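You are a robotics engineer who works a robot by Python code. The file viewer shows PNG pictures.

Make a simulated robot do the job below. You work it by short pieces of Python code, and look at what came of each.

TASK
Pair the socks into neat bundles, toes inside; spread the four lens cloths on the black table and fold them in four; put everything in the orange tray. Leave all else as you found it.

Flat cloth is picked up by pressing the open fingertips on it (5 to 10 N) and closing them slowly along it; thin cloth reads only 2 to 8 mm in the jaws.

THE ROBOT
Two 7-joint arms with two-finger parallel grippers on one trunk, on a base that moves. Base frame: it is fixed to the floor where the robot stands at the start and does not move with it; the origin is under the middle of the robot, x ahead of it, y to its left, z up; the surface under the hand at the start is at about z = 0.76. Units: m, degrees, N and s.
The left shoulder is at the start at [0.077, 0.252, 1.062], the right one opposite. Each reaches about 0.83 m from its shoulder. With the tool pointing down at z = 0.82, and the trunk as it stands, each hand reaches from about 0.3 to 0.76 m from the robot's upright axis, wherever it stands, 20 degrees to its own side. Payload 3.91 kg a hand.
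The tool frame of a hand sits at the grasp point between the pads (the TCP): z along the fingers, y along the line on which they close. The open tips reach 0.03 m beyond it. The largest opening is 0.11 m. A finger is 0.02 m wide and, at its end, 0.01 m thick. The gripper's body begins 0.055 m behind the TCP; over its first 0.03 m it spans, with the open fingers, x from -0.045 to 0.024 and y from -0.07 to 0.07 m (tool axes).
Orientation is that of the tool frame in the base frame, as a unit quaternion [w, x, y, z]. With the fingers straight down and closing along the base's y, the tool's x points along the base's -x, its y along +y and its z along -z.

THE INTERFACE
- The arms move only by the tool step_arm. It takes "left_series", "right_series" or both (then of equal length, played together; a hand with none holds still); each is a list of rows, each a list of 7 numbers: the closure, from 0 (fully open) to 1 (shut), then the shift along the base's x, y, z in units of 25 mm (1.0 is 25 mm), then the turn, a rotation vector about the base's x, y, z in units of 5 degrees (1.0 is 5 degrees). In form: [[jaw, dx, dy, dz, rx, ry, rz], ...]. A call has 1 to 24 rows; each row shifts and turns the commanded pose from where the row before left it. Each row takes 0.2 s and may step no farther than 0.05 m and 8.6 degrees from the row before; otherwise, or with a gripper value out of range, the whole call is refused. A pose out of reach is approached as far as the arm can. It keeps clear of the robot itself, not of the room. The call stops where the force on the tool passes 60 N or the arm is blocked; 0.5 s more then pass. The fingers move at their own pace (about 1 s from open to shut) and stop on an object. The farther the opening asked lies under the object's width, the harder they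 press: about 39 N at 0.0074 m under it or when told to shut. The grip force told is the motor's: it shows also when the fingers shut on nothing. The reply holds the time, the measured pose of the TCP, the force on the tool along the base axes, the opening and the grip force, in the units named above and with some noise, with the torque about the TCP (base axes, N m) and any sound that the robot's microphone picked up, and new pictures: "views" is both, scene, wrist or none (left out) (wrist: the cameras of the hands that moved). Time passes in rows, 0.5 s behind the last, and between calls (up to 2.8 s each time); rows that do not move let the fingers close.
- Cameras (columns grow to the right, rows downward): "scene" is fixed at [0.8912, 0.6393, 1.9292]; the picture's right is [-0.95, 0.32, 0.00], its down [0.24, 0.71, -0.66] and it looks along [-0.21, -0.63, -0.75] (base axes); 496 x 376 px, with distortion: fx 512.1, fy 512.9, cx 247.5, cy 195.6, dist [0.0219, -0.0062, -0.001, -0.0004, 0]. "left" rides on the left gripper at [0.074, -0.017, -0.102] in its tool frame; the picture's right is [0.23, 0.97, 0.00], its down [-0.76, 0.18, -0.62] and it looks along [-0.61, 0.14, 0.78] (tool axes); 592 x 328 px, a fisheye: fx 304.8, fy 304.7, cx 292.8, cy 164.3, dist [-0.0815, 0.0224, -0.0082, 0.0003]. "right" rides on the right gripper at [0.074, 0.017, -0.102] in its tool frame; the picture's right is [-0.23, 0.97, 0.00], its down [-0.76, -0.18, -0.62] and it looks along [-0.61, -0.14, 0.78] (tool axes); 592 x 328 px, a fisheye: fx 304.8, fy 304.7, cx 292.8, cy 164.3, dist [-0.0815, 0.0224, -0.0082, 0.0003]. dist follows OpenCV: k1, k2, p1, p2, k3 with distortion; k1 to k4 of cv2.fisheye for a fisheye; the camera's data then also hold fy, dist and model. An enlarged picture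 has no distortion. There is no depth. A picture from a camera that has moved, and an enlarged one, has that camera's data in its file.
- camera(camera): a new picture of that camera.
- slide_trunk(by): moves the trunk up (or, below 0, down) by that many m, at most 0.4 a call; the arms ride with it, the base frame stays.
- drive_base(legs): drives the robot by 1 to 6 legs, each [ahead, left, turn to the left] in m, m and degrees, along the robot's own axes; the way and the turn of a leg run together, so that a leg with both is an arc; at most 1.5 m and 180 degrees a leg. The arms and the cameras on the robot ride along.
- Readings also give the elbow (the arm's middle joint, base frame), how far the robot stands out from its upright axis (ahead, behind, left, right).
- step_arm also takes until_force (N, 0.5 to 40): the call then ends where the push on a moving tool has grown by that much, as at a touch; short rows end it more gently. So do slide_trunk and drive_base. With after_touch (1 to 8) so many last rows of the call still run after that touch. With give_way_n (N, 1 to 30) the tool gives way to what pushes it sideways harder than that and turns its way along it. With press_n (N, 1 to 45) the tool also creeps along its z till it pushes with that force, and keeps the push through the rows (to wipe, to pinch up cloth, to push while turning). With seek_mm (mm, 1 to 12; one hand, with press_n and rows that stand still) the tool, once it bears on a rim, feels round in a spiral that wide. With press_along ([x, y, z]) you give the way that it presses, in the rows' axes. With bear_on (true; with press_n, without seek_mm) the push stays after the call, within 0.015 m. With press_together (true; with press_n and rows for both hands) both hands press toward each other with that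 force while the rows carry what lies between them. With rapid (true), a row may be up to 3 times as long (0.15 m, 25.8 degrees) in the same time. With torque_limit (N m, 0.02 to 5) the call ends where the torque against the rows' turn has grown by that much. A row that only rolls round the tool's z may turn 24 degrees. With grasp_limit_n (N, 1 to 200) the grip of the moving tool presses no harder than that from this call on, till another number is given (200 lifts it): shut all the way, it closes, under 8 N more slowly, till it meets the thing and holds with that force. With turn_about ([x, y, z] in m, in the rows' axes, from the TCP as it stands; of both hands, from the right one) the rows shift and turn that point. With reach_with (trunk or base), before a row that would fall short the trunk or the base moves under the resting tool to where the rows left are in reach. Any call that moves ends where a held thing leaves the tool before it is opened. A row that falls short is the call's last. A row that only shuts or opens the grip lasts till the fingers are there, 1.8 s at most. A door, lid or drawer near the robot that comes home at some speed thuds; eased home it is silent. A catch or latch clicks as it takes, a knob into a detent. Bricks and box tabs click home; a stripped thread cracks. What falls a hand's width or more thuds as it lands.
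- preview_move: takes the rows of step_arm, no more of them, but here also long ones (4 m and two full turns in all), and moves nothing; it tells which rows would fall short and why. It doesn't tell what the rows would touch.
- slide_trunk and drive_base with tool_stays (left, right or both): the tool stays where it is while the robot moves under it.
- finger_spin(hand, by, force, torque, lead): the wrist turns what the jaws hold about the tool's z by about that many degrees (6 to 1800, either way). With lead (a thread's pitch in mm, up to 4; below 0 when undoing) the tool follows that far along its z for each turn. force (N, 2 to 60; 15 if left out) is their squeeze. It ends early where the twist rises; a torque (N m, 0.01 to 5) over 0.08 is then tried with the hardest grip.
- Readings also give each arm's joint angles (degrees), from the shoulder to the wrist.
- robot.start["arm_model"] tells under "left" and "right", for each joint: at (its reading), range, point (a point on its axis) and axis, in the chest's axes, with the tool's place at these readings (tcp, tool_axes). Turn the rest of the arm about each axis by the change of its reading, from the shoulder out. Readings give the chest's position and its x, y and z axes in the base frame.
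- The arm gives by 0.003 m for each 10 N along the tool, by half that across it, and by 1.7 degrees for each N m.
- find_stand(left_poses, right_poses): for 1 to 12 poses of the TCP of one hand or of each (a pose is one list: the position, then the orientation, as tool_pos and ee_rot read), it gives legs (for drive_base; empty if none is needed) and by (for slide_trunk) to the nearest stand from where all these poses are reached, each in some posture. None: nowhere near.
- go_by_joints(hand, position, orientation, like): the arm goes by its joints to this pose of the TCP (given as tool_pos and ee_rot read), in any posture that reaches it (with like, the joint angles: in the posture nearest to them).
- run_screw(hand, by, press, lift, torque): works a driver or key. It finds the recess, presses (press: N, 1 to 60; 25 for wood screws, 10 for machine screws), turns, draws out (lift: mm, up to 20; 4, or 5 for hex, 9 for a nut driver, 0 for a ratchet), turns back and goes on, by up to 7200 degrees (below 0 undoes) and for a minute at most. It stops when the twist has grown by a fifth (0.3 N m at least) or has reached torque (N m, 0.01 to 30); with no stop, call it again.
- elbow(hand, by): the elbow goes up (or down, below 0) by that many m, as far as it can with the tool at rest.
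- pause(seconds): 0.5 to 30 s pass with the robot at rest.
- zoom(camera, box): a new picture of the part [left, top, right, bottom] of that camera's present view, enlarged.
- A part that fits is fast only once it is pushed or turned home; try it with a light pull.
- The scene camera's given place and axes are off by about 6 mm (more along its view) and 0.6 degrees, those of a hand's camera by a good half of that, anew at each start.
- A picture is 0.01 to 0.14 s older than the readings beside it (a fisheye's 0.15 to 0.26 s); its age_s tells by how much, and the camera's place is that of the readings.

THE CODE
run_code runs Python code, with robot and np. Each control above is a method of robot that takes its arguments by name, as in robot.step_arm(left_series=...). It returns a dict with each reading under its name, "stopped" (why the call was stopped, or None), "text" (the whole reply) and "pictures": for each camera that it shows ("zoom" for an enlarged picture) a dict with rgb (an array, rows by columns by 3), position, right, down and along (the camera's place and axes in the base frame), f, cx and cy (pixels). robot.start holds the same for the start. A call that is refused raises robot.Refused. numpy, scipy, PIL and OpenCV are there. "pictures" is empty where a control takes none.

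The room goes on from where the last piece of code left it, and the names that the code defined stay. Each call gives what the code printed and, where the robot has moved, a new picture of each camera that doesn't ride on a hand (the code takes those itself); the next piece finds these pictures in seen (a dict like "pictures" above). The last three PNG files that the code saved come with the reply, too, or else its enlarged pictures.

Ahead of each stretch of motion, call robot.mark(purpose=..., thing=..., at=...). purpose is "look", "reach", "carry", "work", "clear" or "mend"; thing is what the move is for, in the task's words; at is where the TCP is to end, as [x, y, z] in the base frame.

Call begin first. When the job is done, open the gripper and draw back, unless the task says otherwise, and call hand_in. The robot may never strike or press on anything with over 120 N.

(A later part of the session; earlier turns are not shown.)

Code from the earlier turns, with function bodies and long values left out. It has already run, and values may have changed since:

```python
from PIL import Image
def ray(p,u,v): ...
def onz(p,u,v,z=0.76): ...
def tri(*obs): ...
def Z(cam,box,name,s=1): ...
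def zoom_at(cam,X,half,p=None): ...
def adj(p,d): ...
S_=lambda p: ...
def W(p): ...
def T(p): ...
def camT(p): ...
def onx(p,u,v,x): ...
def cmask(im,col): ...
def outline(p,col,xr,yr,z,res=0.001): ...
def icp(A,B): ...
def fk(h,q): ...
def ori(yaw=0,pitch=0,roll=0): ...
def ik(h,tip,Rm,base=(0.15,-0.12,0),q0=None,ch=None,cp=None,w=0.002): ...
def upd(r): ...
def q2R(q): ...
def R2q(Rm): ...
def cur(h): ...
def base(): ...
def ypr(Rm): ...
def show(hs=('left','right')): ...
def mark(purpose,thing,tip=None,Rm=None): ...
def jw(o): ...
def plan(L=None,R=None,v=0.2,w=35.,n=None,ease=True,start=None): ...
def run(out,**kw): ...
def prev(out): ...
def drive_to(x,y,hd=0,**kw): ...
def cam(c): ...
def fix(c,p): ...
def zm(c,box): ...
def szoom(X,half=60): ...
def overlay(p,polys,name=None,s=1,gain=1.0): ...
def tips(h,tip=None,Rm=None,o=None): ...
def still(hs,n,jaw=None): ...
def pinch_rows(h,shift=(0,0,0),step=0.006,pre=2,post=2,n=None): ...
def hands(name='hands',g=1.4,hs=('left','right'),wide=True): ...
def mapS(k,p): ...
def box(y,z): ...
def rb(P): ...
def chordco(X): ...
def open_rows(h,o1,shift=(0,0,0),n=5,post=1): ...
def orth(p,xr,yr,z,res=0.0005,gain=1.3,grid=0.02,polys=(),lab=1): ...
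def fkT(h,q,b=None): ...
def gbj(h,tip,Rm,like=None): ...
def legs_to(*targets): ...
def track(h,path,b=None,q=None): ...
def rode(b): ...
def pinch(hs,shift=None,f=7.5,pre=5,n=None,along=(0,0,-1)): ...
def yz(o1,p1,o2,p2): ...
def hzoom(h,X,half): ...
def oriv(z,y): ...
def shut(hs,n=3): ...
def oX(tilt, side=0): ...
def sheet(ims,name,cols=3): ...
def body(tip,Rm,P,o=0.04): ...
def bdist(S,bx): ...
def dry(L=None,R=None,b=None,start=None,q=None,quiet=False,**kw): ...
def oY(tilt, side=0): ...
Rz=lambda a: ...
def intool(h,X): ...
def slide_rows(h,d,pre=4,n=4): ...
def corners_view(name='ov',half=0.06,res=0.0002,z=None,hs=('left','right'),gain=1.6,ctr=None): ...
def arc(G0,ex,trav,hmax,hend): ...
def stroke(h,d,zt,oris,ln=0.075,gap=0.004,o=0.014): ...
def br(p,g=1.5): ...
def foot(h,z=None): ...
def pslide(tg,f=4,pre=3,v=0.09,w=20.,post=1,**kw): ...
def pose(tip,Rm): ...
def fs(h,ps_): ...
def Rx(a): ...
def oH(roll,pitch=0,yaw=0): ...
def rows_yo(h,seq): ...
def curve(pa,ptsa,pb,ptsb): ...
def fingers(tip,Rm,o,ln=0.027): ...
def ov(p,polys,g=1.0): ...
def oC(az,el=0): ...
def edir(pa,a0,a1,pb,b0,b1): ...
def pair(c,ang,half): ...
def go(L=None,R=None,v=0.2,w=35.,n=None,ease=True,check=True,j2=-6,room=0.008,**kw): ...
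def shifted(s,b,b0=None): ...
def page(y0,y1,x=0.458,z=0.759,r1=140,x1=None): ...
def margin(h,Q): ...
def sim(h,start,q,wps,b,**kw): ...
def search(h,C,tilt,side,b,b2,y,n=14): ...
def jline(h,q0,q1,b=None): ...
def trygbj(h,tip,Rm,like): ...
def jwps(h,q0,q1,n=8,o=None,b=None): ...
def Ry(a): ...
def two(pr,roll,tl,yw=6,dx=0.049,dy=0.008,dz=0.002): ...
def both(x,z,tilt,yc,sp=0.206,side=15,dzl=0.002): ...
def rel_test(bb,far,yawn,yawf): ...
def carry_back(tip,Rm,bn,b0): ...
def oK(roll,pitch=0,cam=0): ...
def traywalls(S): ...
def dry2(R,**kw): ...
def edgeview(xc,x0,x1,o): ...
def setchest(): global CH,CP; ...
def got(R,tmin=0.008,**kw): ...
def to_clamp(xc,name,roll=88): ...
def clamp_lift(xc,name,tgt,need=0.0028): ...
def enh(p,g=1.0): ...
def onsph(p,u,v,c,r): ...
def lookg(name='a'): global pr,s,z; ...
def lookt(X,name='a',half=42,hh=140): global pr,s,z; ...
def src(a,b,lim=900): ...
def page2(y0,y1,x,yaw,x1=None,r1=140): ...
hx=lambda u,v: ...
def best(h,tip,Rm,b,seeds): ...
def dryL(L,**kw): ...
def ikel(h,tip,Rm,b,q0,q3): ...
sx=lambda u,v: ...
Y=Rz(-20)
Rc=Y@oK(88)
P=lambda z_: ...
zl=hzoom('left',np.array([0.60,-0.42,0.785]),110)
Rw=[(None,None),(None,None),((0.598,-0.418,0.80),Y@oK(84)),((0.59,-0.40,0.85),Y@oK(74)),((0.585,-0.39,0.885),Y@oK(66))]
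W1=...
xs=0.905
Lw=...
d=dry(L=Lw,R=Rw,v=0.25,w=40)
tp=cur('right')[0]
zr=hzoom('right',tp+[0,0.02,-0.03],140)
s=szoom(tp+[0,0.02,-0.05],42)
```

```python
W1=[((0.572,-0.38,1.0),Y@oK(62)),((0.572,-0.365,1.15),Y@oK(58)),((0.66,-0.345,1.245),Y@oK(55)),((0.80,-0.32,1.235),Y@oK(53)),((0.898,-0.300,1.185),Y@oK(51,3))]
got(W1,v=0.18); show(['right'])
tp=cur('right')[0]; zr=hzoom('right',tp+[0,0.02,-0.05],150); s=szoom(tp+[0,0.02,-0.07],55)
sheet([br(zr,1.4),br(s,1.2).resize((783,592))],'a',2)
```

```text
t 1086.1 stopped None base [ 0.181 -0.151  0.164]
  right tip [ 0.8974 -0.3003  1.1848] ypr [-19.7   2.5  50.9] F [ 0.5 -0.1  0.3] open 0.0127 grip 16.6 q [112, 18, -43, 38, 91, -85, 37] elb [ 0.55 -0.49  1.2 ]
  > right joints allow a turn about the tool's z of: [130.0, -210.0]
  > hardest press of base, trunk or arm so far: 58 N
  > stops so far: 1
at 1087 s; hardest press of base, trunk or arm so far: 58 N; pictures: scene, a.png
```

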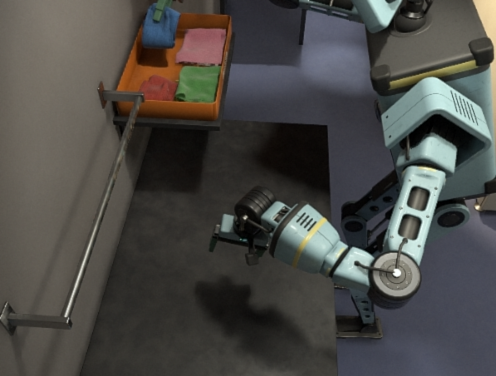

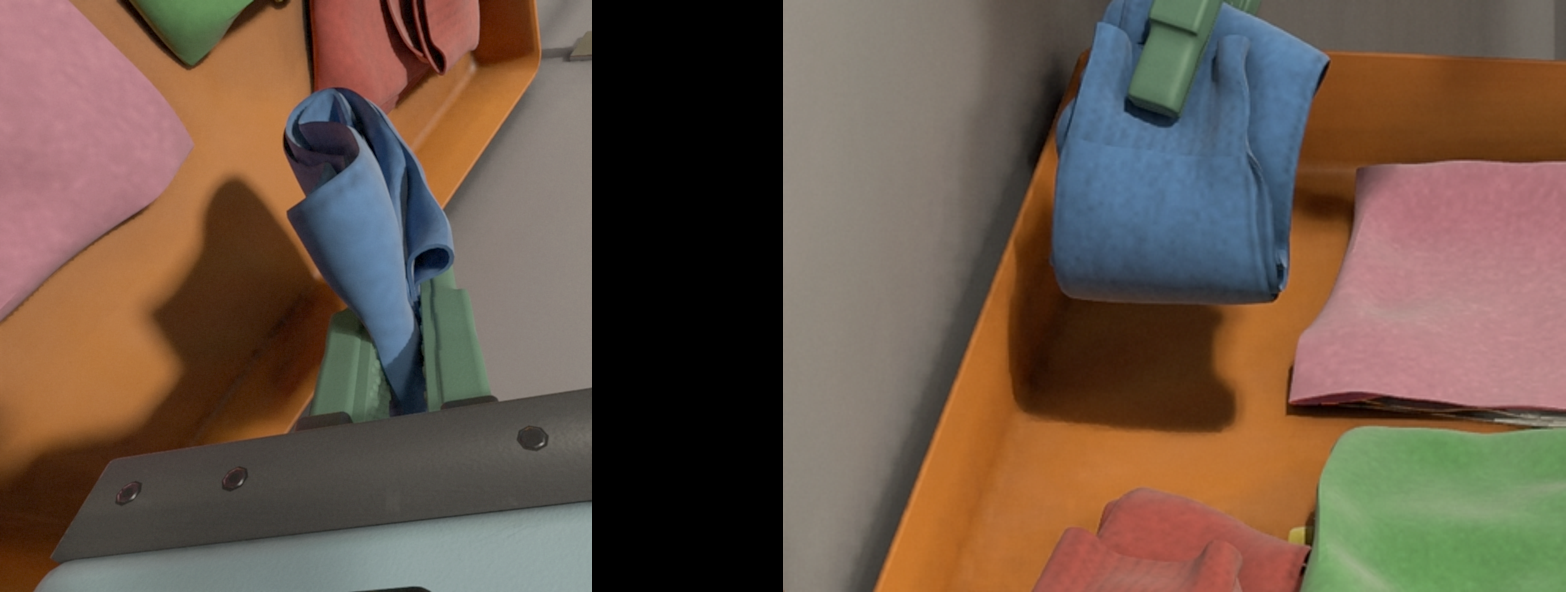

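```python
kk=496/783; sx=lambda u,v:((u-783)*kk,v*kk)
X,e_=tri((zr,300,100),(s,*sx(1278,298))); print('near foot',X.round(3),e_)
print('near fold corner',tri((zr,289,211),(s,*sx(1328,60))))
for dz in(0,0.008): print('far foot',onz(s,*sx(1065,290),X[2]+dz).round(3))
print('tip in scene',onz(s,*sx(1148,108),1.195).round(3), 'tip',cur('right')[0].round(3))
print('red tip',onz(zr,314,85,1.07).round(3),'pink corner',onz(zr,193,145,1.082).round(3))
```

```text
near foot [ 0.854 -0.263  1.13 ] [0.0016, 0.0016]
near fold corner (array([ 0.8387, -0.3244,  1.1953]), [0.0017, 0.0017])
far foot [ 0.935 -0.261  1.13 ]
far foot [ 0.931 -0.249  1.138]
tip in scene [ 0.898 -0.283  1.195] tip [ 0.897 -0.3    1.185]
red tip [ 0.883 -0.211  1.07 ] pink corner [ 0.856 -0.29   1.082]
at 1087 s; hardest press of base, trunk or arm so far: 58 N; pictures: none, as the robot has not moved
```

```python
xs=0.911
W2=[((xs-0.003,-0.280,1.148),Y@oK(51,5)),((xs,-0.280,1.123),Y@oK(49,6)),((xs,-0.294,1.101),Y@oK(42,7)),((xs,-0.308,1.086),Y@oK(34,8))]
d=dry2(W2,v=0.07)
Rr=Y@oK(34,8); e0=np.array([xs,-0.308,1.086]); a=Rr[:,2]; u=Rr[:,1]*np.sign(Rr[2,1]); print(a.round(2),u.round(2))
e1=e0+0.011*u
d=dry2([(e1,Rr,0.05),(e1+[-0.010,-0.022,0.038],Y@oK(33,9),0.05),(e1+[-0.028,-0.036,0.085],Y@oK(31,11),0.05),((0.83,-0.335,1.21),Y@oK(30,12),0.05)],**d)
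got(W2,v=0.07,w=25); show(['right'])
tp=cur('right')[0]; zr=hzoom('right',tp+[0,0.01,-0.0],150); s=szoom(np.array([0.89,-0.28,1.09]),48)
sheet([br(zr,1.5),br(s,1.2).resize((783,592))],'a',2)
```

```text
right n 11 err 0.0002 min [106, 16, -52, 38, 81, -85, 36] max [112, 18, -43, 42, 91, -79, 37] elb [ 0.55 -0.47  1.18] {'shelf': -0.014, 'wall': 0.047}
   hand-hand 0.394
   tray 0.025 q [108, 16, -52, 39, 81, -83, 36]
[ 0.3   0.49 -0.82] [0.21 0.81 0.55]
right n 9 err 0.0001 min [108, 14, -52, 37, 80, -97, 36] max [116, 28, -51, 66, 82, -82, 54] elb [ 0.53 -0.54  1.22] {'shelf': -0.014, 'wall': 0.044}
   hand-hand 0.394
   tray 0.025 q [115, 28, -51, 66, 82, -97, 54]
t 1089.3 stopped None base [ 0.181 -0.151  0.164]
  right tip [ 0.9109 -0.3082  1.0859] ypr [-20.3   8.3  34. ] F [ 0.2 -0.1  0.1] open 0.0124 grip 15.3 q [108, 17, -54, 40, 82, -82, 37] elb [ 0.55 -0.48  1.18]
  > right joints allow a turn about the tool's z of: [130.0, -210.0]
  > hardest press of base, trunk or arm so far: 58 N
  > stops so far: 1
at 1089 s; hardest press of base, trunk or arm so far: 58 N; pictures: scene, a.png
```

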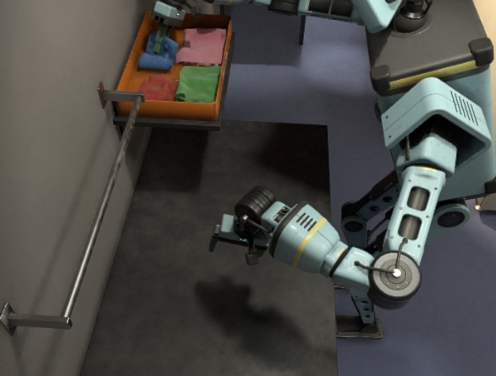

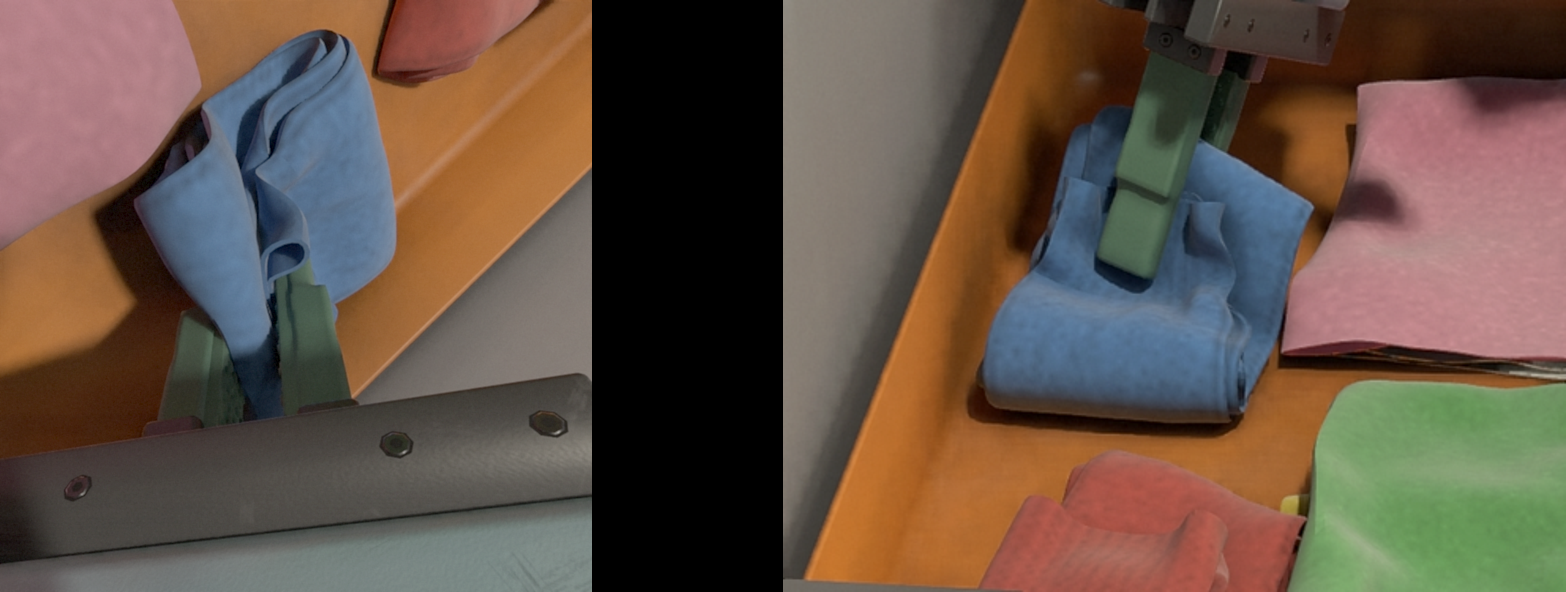

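```python
mark('clear','blue socks',(0.83,-0.335,1.21),Y@oK(30,12))
run({'right':rows_yo('right',[(e0+0.007*u,0.05),(e0+0.011*u,0.05),(e1,0.05)])},grasp_limit_n=200); show(['right'])
zr0=hzoom('right',e0+[0,0.01,0],150)
got([(e1+[-0.009,-0.024,0.036],Y@oK(34,9),0.05),(e1+[-0.026,-0.040,0.082],Y@oK(32,11),0.05),((0.84,-0.335,1.20),Y@oK(30,12),0.05)],v=0.15,w=30); show(['right'])
zr=hzoom('right',np.array([0.90,-0.31,1.08]),110); s=szoom(np.array([0.89,-0.29,1.09]),48)
sheet([br(zr0,1.5),br(zr,1.5),br(s,1.2).resize((783,592))],'a',2)
```

```text
t 1090.1 stopped None base [ 0.181 -0.151  0.164]
  right tip [ 0.9137 -0.2992  1.0929] ypr [-20.4   8.4  34.1] F [ 0.4 -0.6 -0.2] open 0.0505 grip 0.1 q [110, 15, -54, 38, 81, -82, 37] elb [ 0.56 -0.47  1.19]
  > right joints allow a turn about the tool's z of: [130.0, -210.0]
  > hardest press of base, trunk or arm so far: 58 N
  > stops so far: 1
t 1092.7 stopped None base [ 0.181 -0.151  0.164]
  right tip [ 0.8399 -0.3345  1.1999] ypr [-19.8  11.9  30. ] F [ 0.5 -0.3 -0.1] open 0.0505 grip 0.0 q [115, 27, -53, 64, 83, -95, 52] elb [ 0.53 -0.54  1.22]
  > right joints allow a turn about the tool's z of: [120.0, -220.0]
  > hardest press of base, trunk or arm so far: 58 N
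  > stops so far: 1
at 1093 s; hardest press of base, trunk or arm so far: 58 N; pictures: scene, a.png
```

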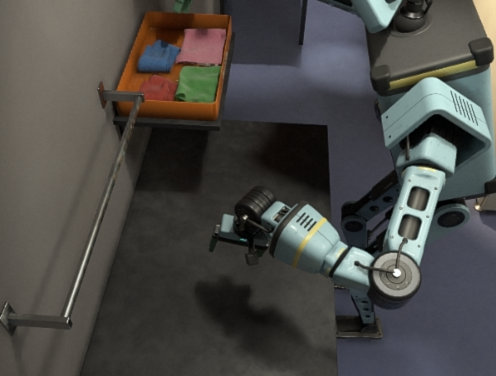

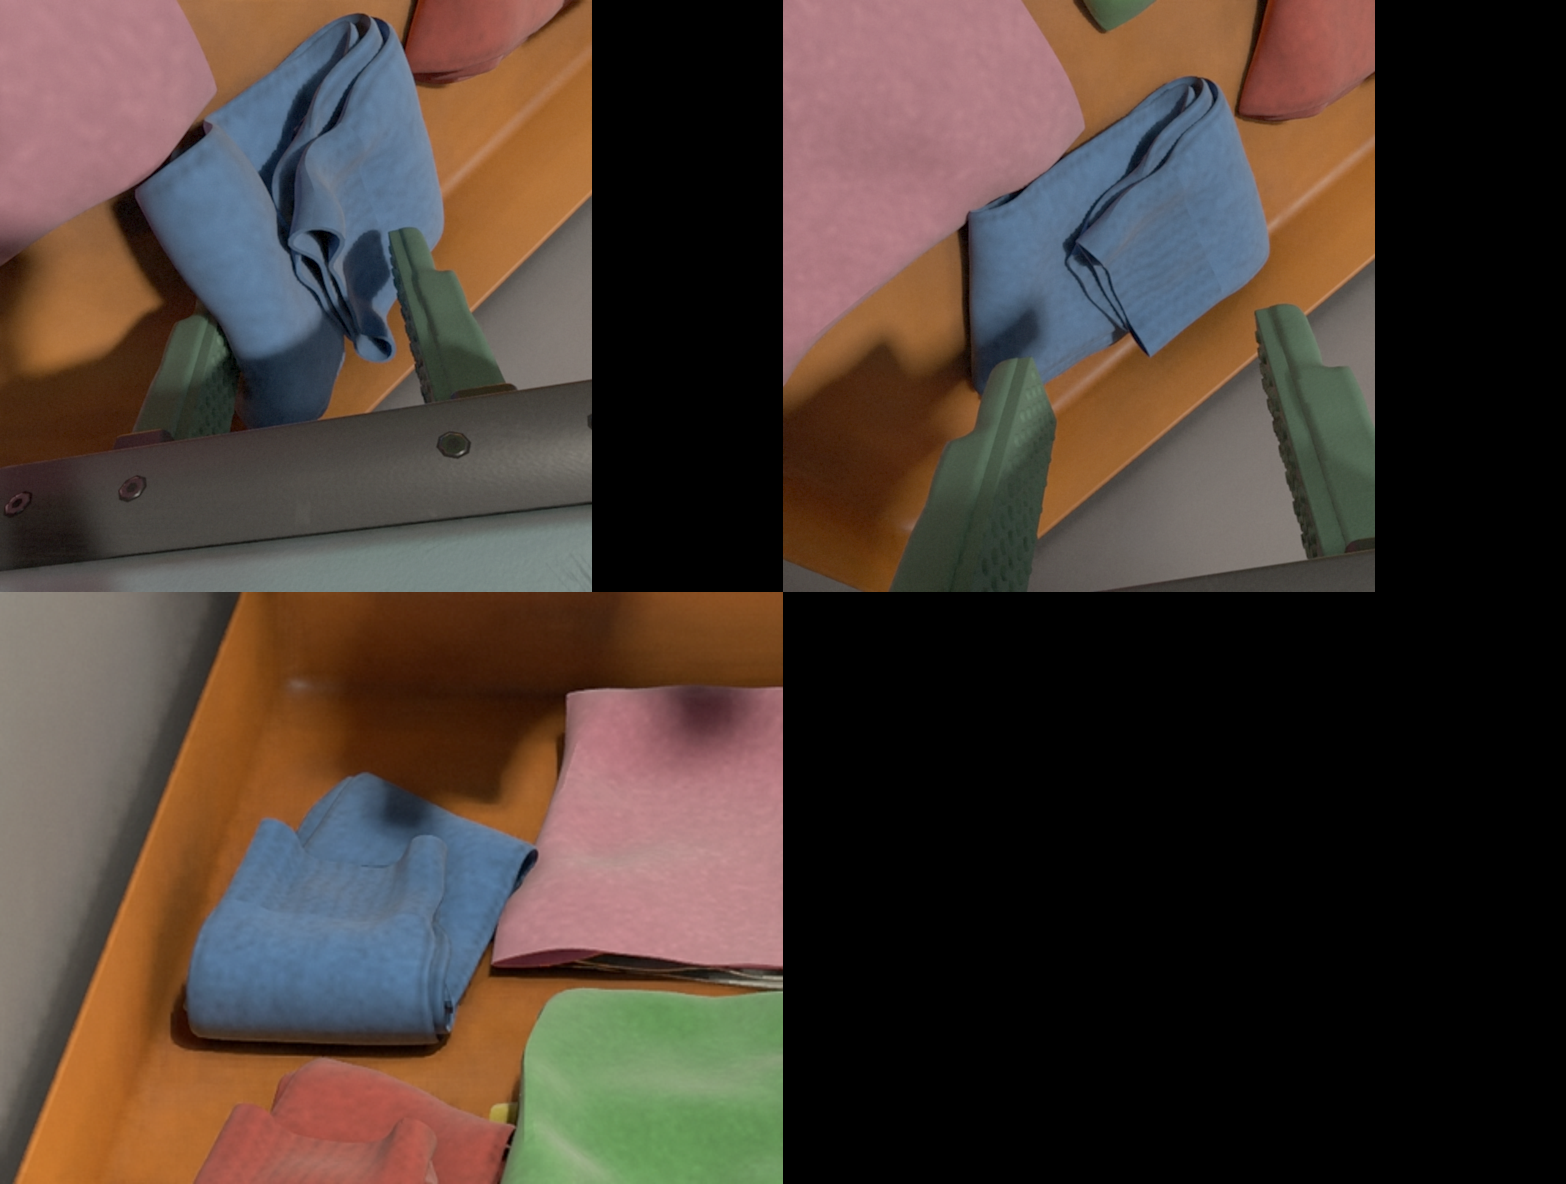

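```python
pr=cam('right'); s=szoom(np.array([0.84,-0.26,1.08]),75)
br(pr,1.4).resize((1184,656),Image.LANCZOS).save('a.png')
zr=hzoom('right',np.array([0.90,-0.31,1.08]),70)
sheet([orth(pr,(0.78,1.0),(-0.45,-0.19),1.08,res=0.00033,gain=1.4),br(zr,1.5).resize((666,666),Image.LANCZOS)],'b',2)
br(s,1.2).resize((1240,940),Image.LANCZOS).save('c.png')
```

```text
at 1093 s; hardest press of base, trunk or arm so far: 58 N; pictures: a.png, b.png, c.png
```

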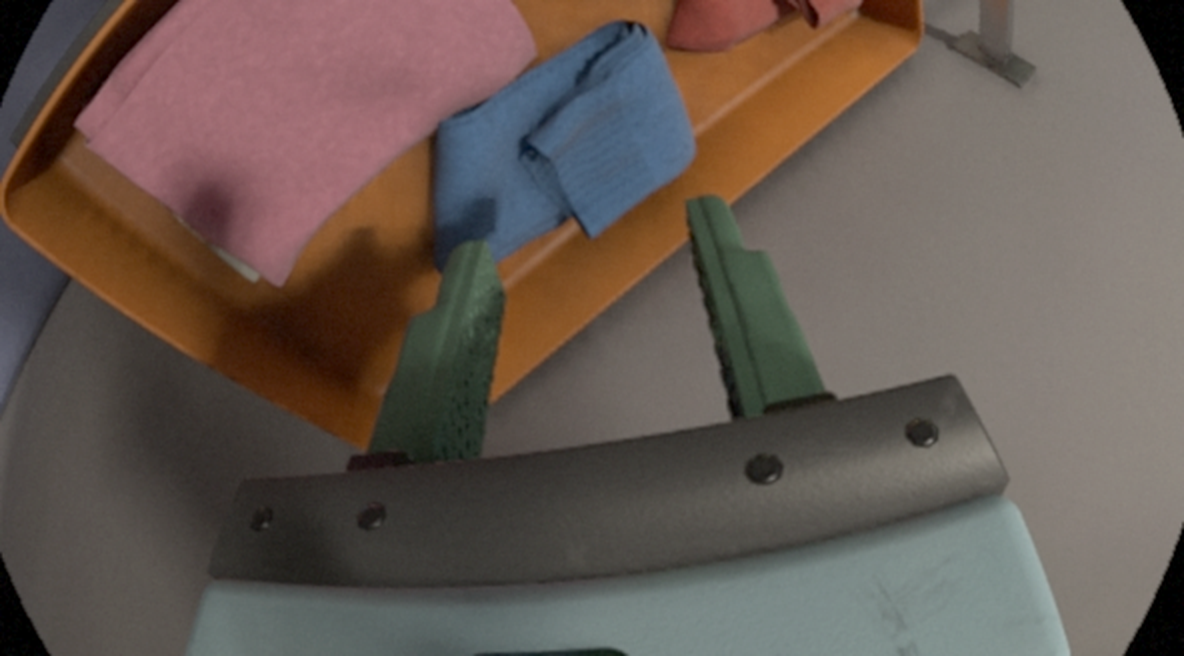

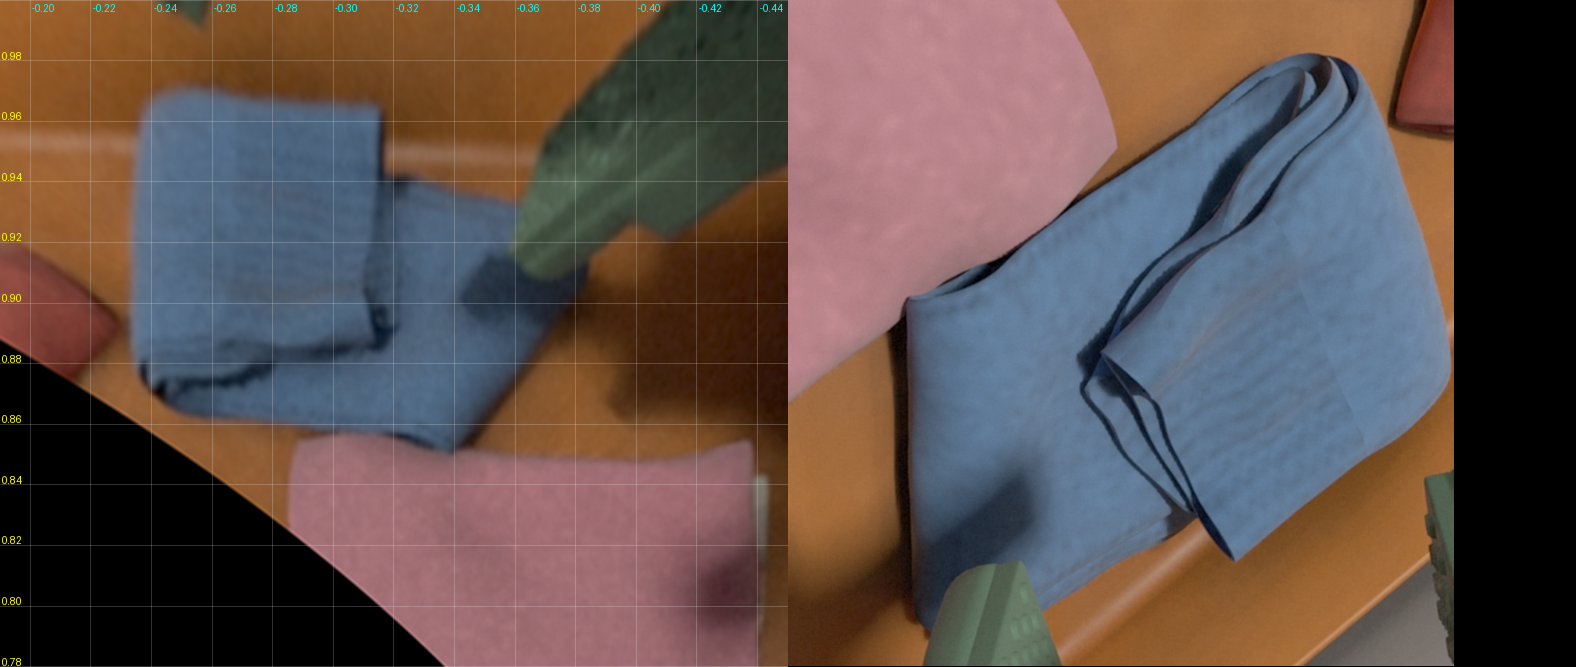

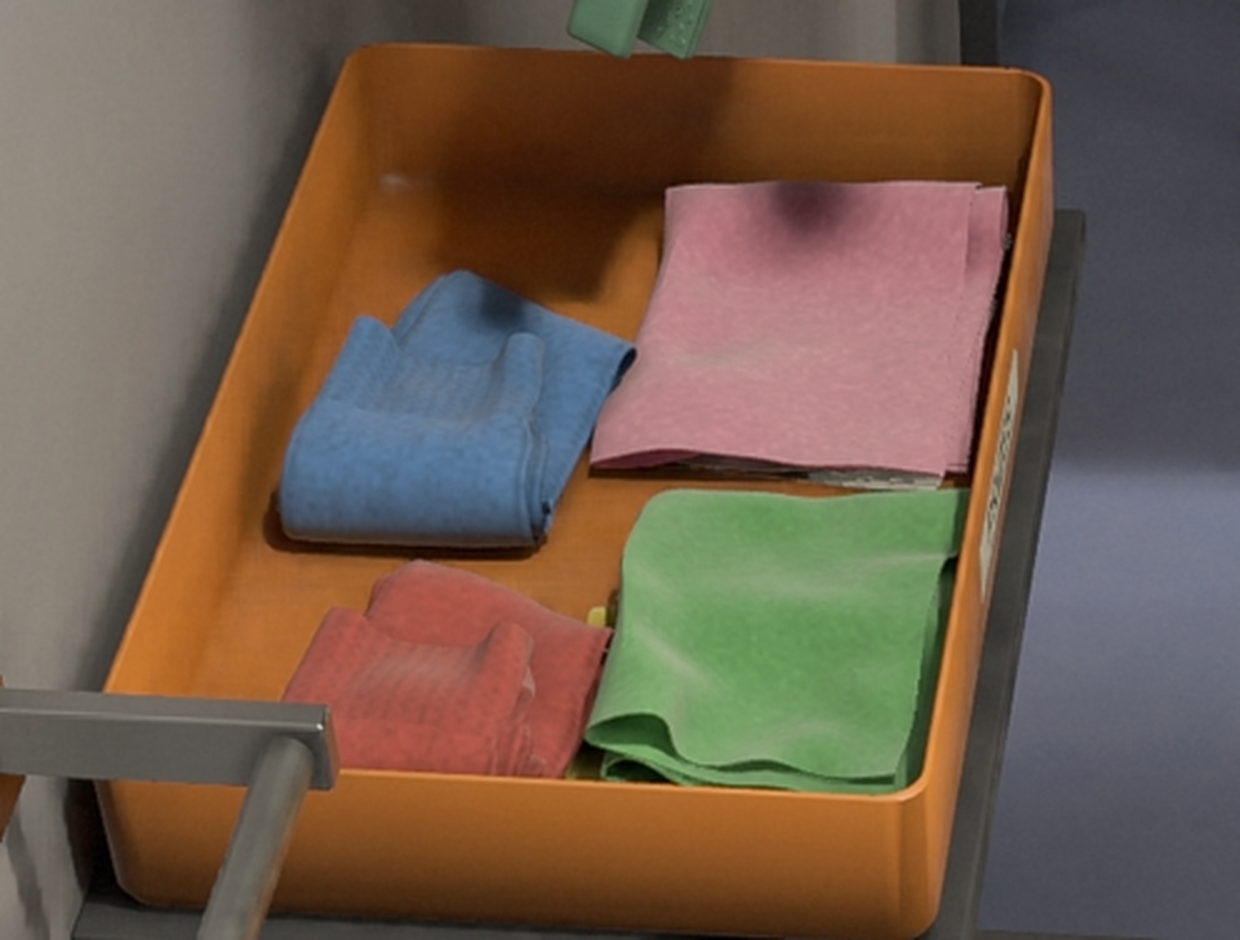

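```python
Wb=[((0.74,-0.35,1.205),Y@oK(30,11),0.075),((0.61,-0.38,1.18),Y@oK(32,10),0.105)]
d=dry2(Wb,v=0.2)
mark('clear','blue socks',Wb[-1][0],Wb[-1][1])
got(Wb,v=0.2); show()
ps=cam('scene'); s=szoom(np.array([0.84,-0.26,1.08]),75)
p0=robot.start['pictures']['scene']
sheet([Image.fromarray(p0['rgb']).resize((868,658),Image.LANCZOS),Image.fromarray(ps['rgb']).resize((868,658),Image.LANCZOS)],'a',2)
br(s,1.2).resize((992,752),Image.LANCZOS).save('b.png')
sheet([br(cam('left'),1.4),br(cam('right'),1.4)],'c',2)
```

```text
right n 8 err 0.0 min [100, 27, -53, 63, 83, -99, 52] max [115, 59, -38, 121, 102, -95, 80] elb [ 0.42 -0.68  1.17] {}
   hand-hand 0.394
   tray 0.107 q [100, 59, -38, 121, 102, -95, 80]
t 1095.3 stopped None base [ 0.181 -0.151  0.164]
  left tip [0.6455 0.2407 0.8989] ypr [-91.5   5.8  14.9] F [0.8 0.6 1.7] open 0.1004 grip 0.1 q [54, 70, -34, 113, 71, -81, -58] elb [0.32 0.41 1.08]
  right tip [ 0.6104 -0.3805  1.18  ] ypr [-20.2  10.3  31.7] F [ 0.8 -0.1  0.1] open 0.105 grip 0.0 q [101, 59, -39, 121, 102, -95, 80] elb [ 0.42 -0.68  1.17]
  > right joints allow a turn about the tool's z of: [90.0, -250.0]
  > hardest press of base, trunk or arm so far: 58 N
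  > stops so far: 1
at 1095 s; hardest press of base, trunk or arm so far: 58 N; pictures: scene, a.png, b.png, c.png
```

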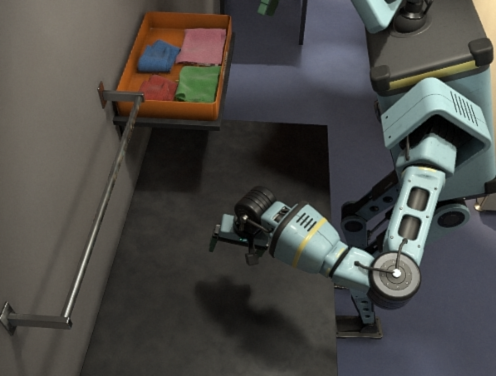

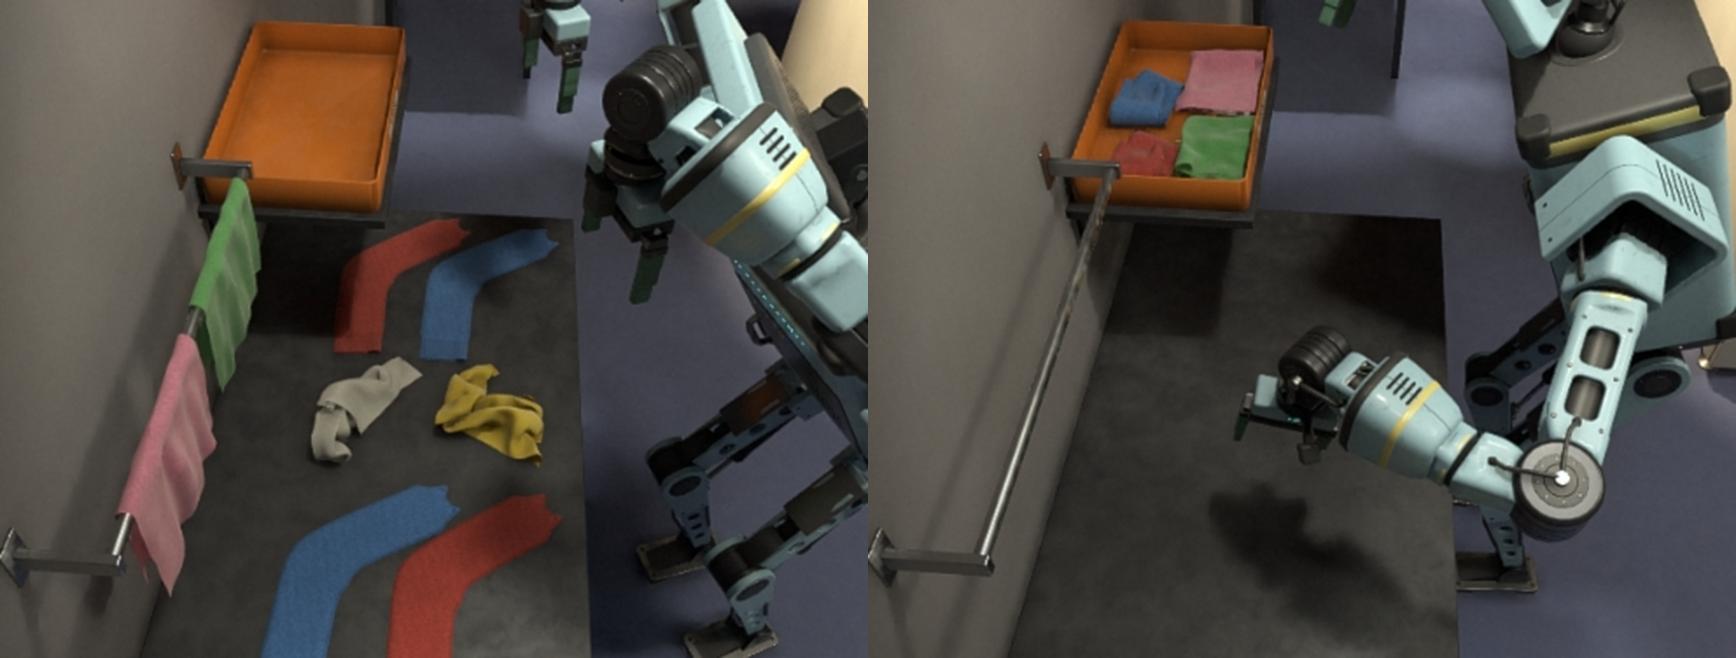

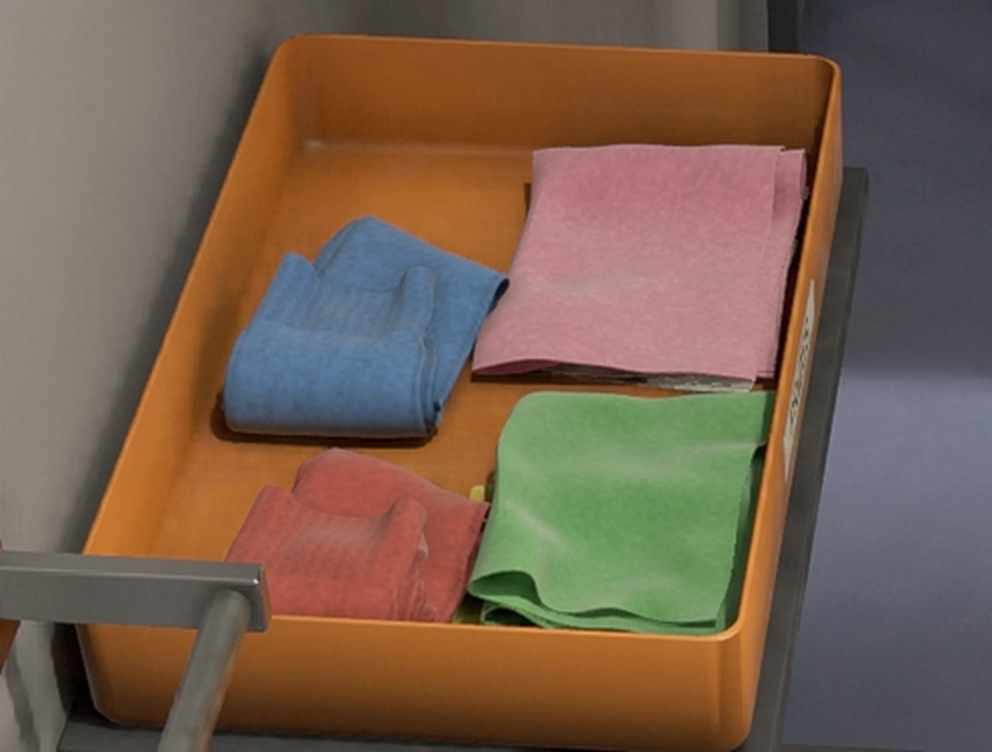

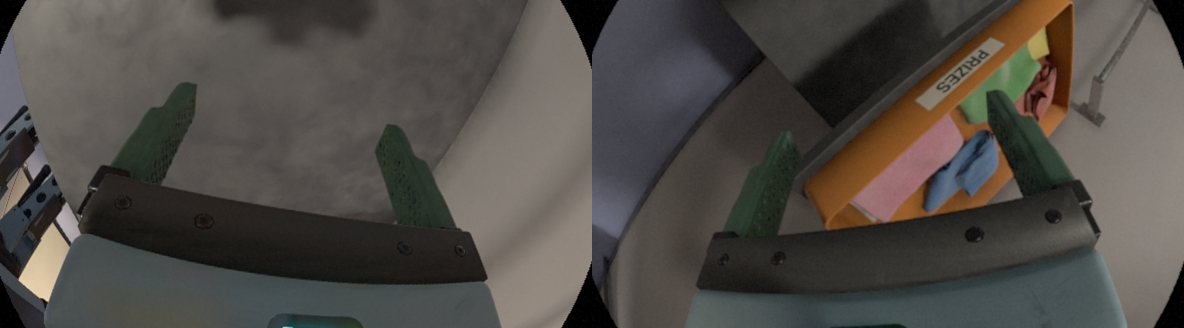

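```python
z1=hzoom('right',np.array([0.82,-0.15,1.085]),55); z2=hzoom('right',np.array([0.83,-0.36,1.085]),65)
s1=szoom(np.array([0.79,-0.17,1.085]),42); s2=szoom(np.array([0.79,-0.35,1.085]),42)
sheet([br(z1,1.3).resize((700,700),Image.LANCZOS),br(z2,1.3).resize((700,700),Image.LANCZOS)],'a',2)
sheet([br(s1,1.2).resize((783,592),Image.LANCZOS),br(s2,1.2).resize((783,592),Image.LANCZOS)],'b',2)
```

```text
at 1095 s; hardest press of base, trunk or arm so far: 58 N; pictures: a.png, b.png
```

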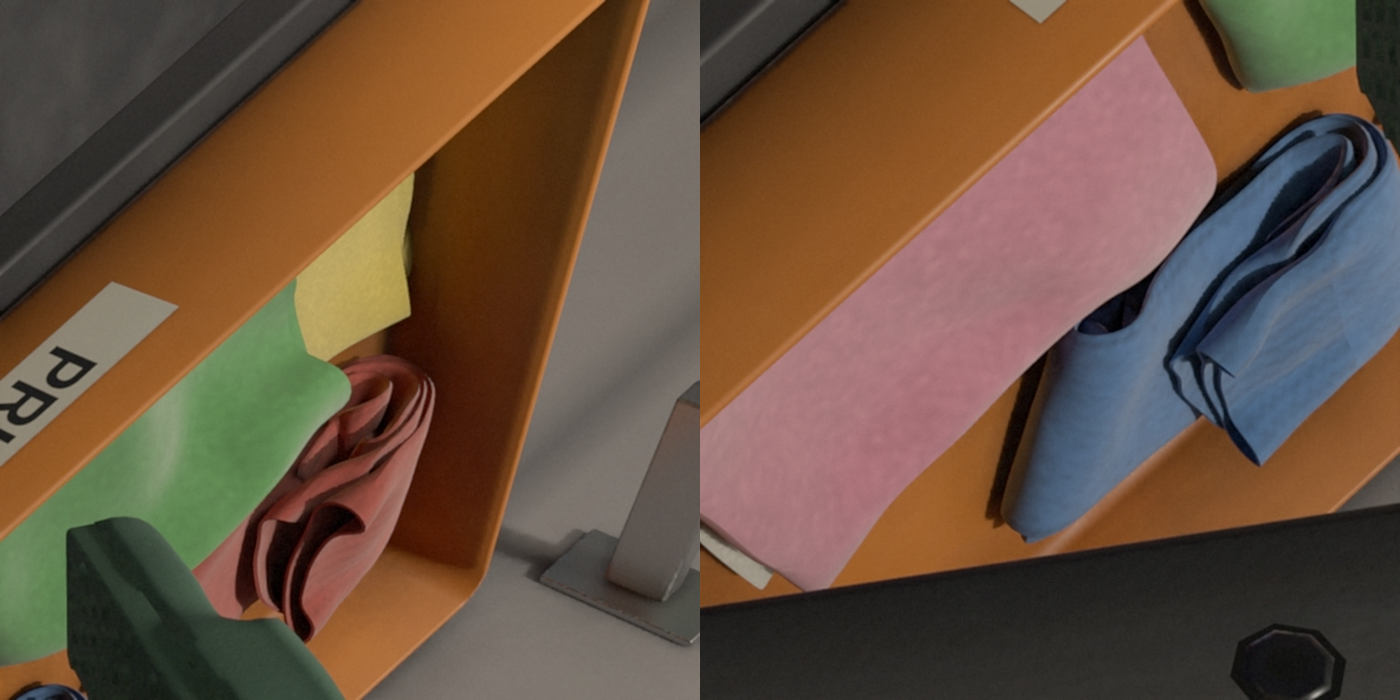

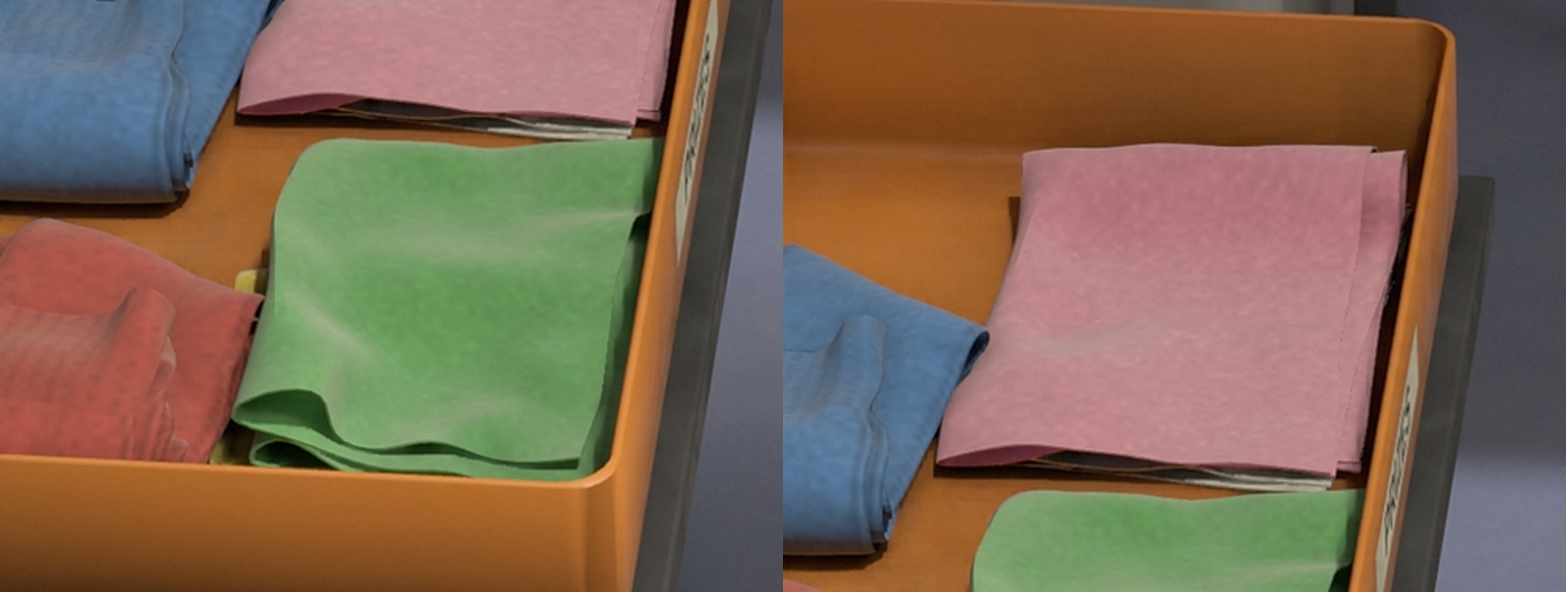

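Request:
hand_in()

```text
Handed in.
```

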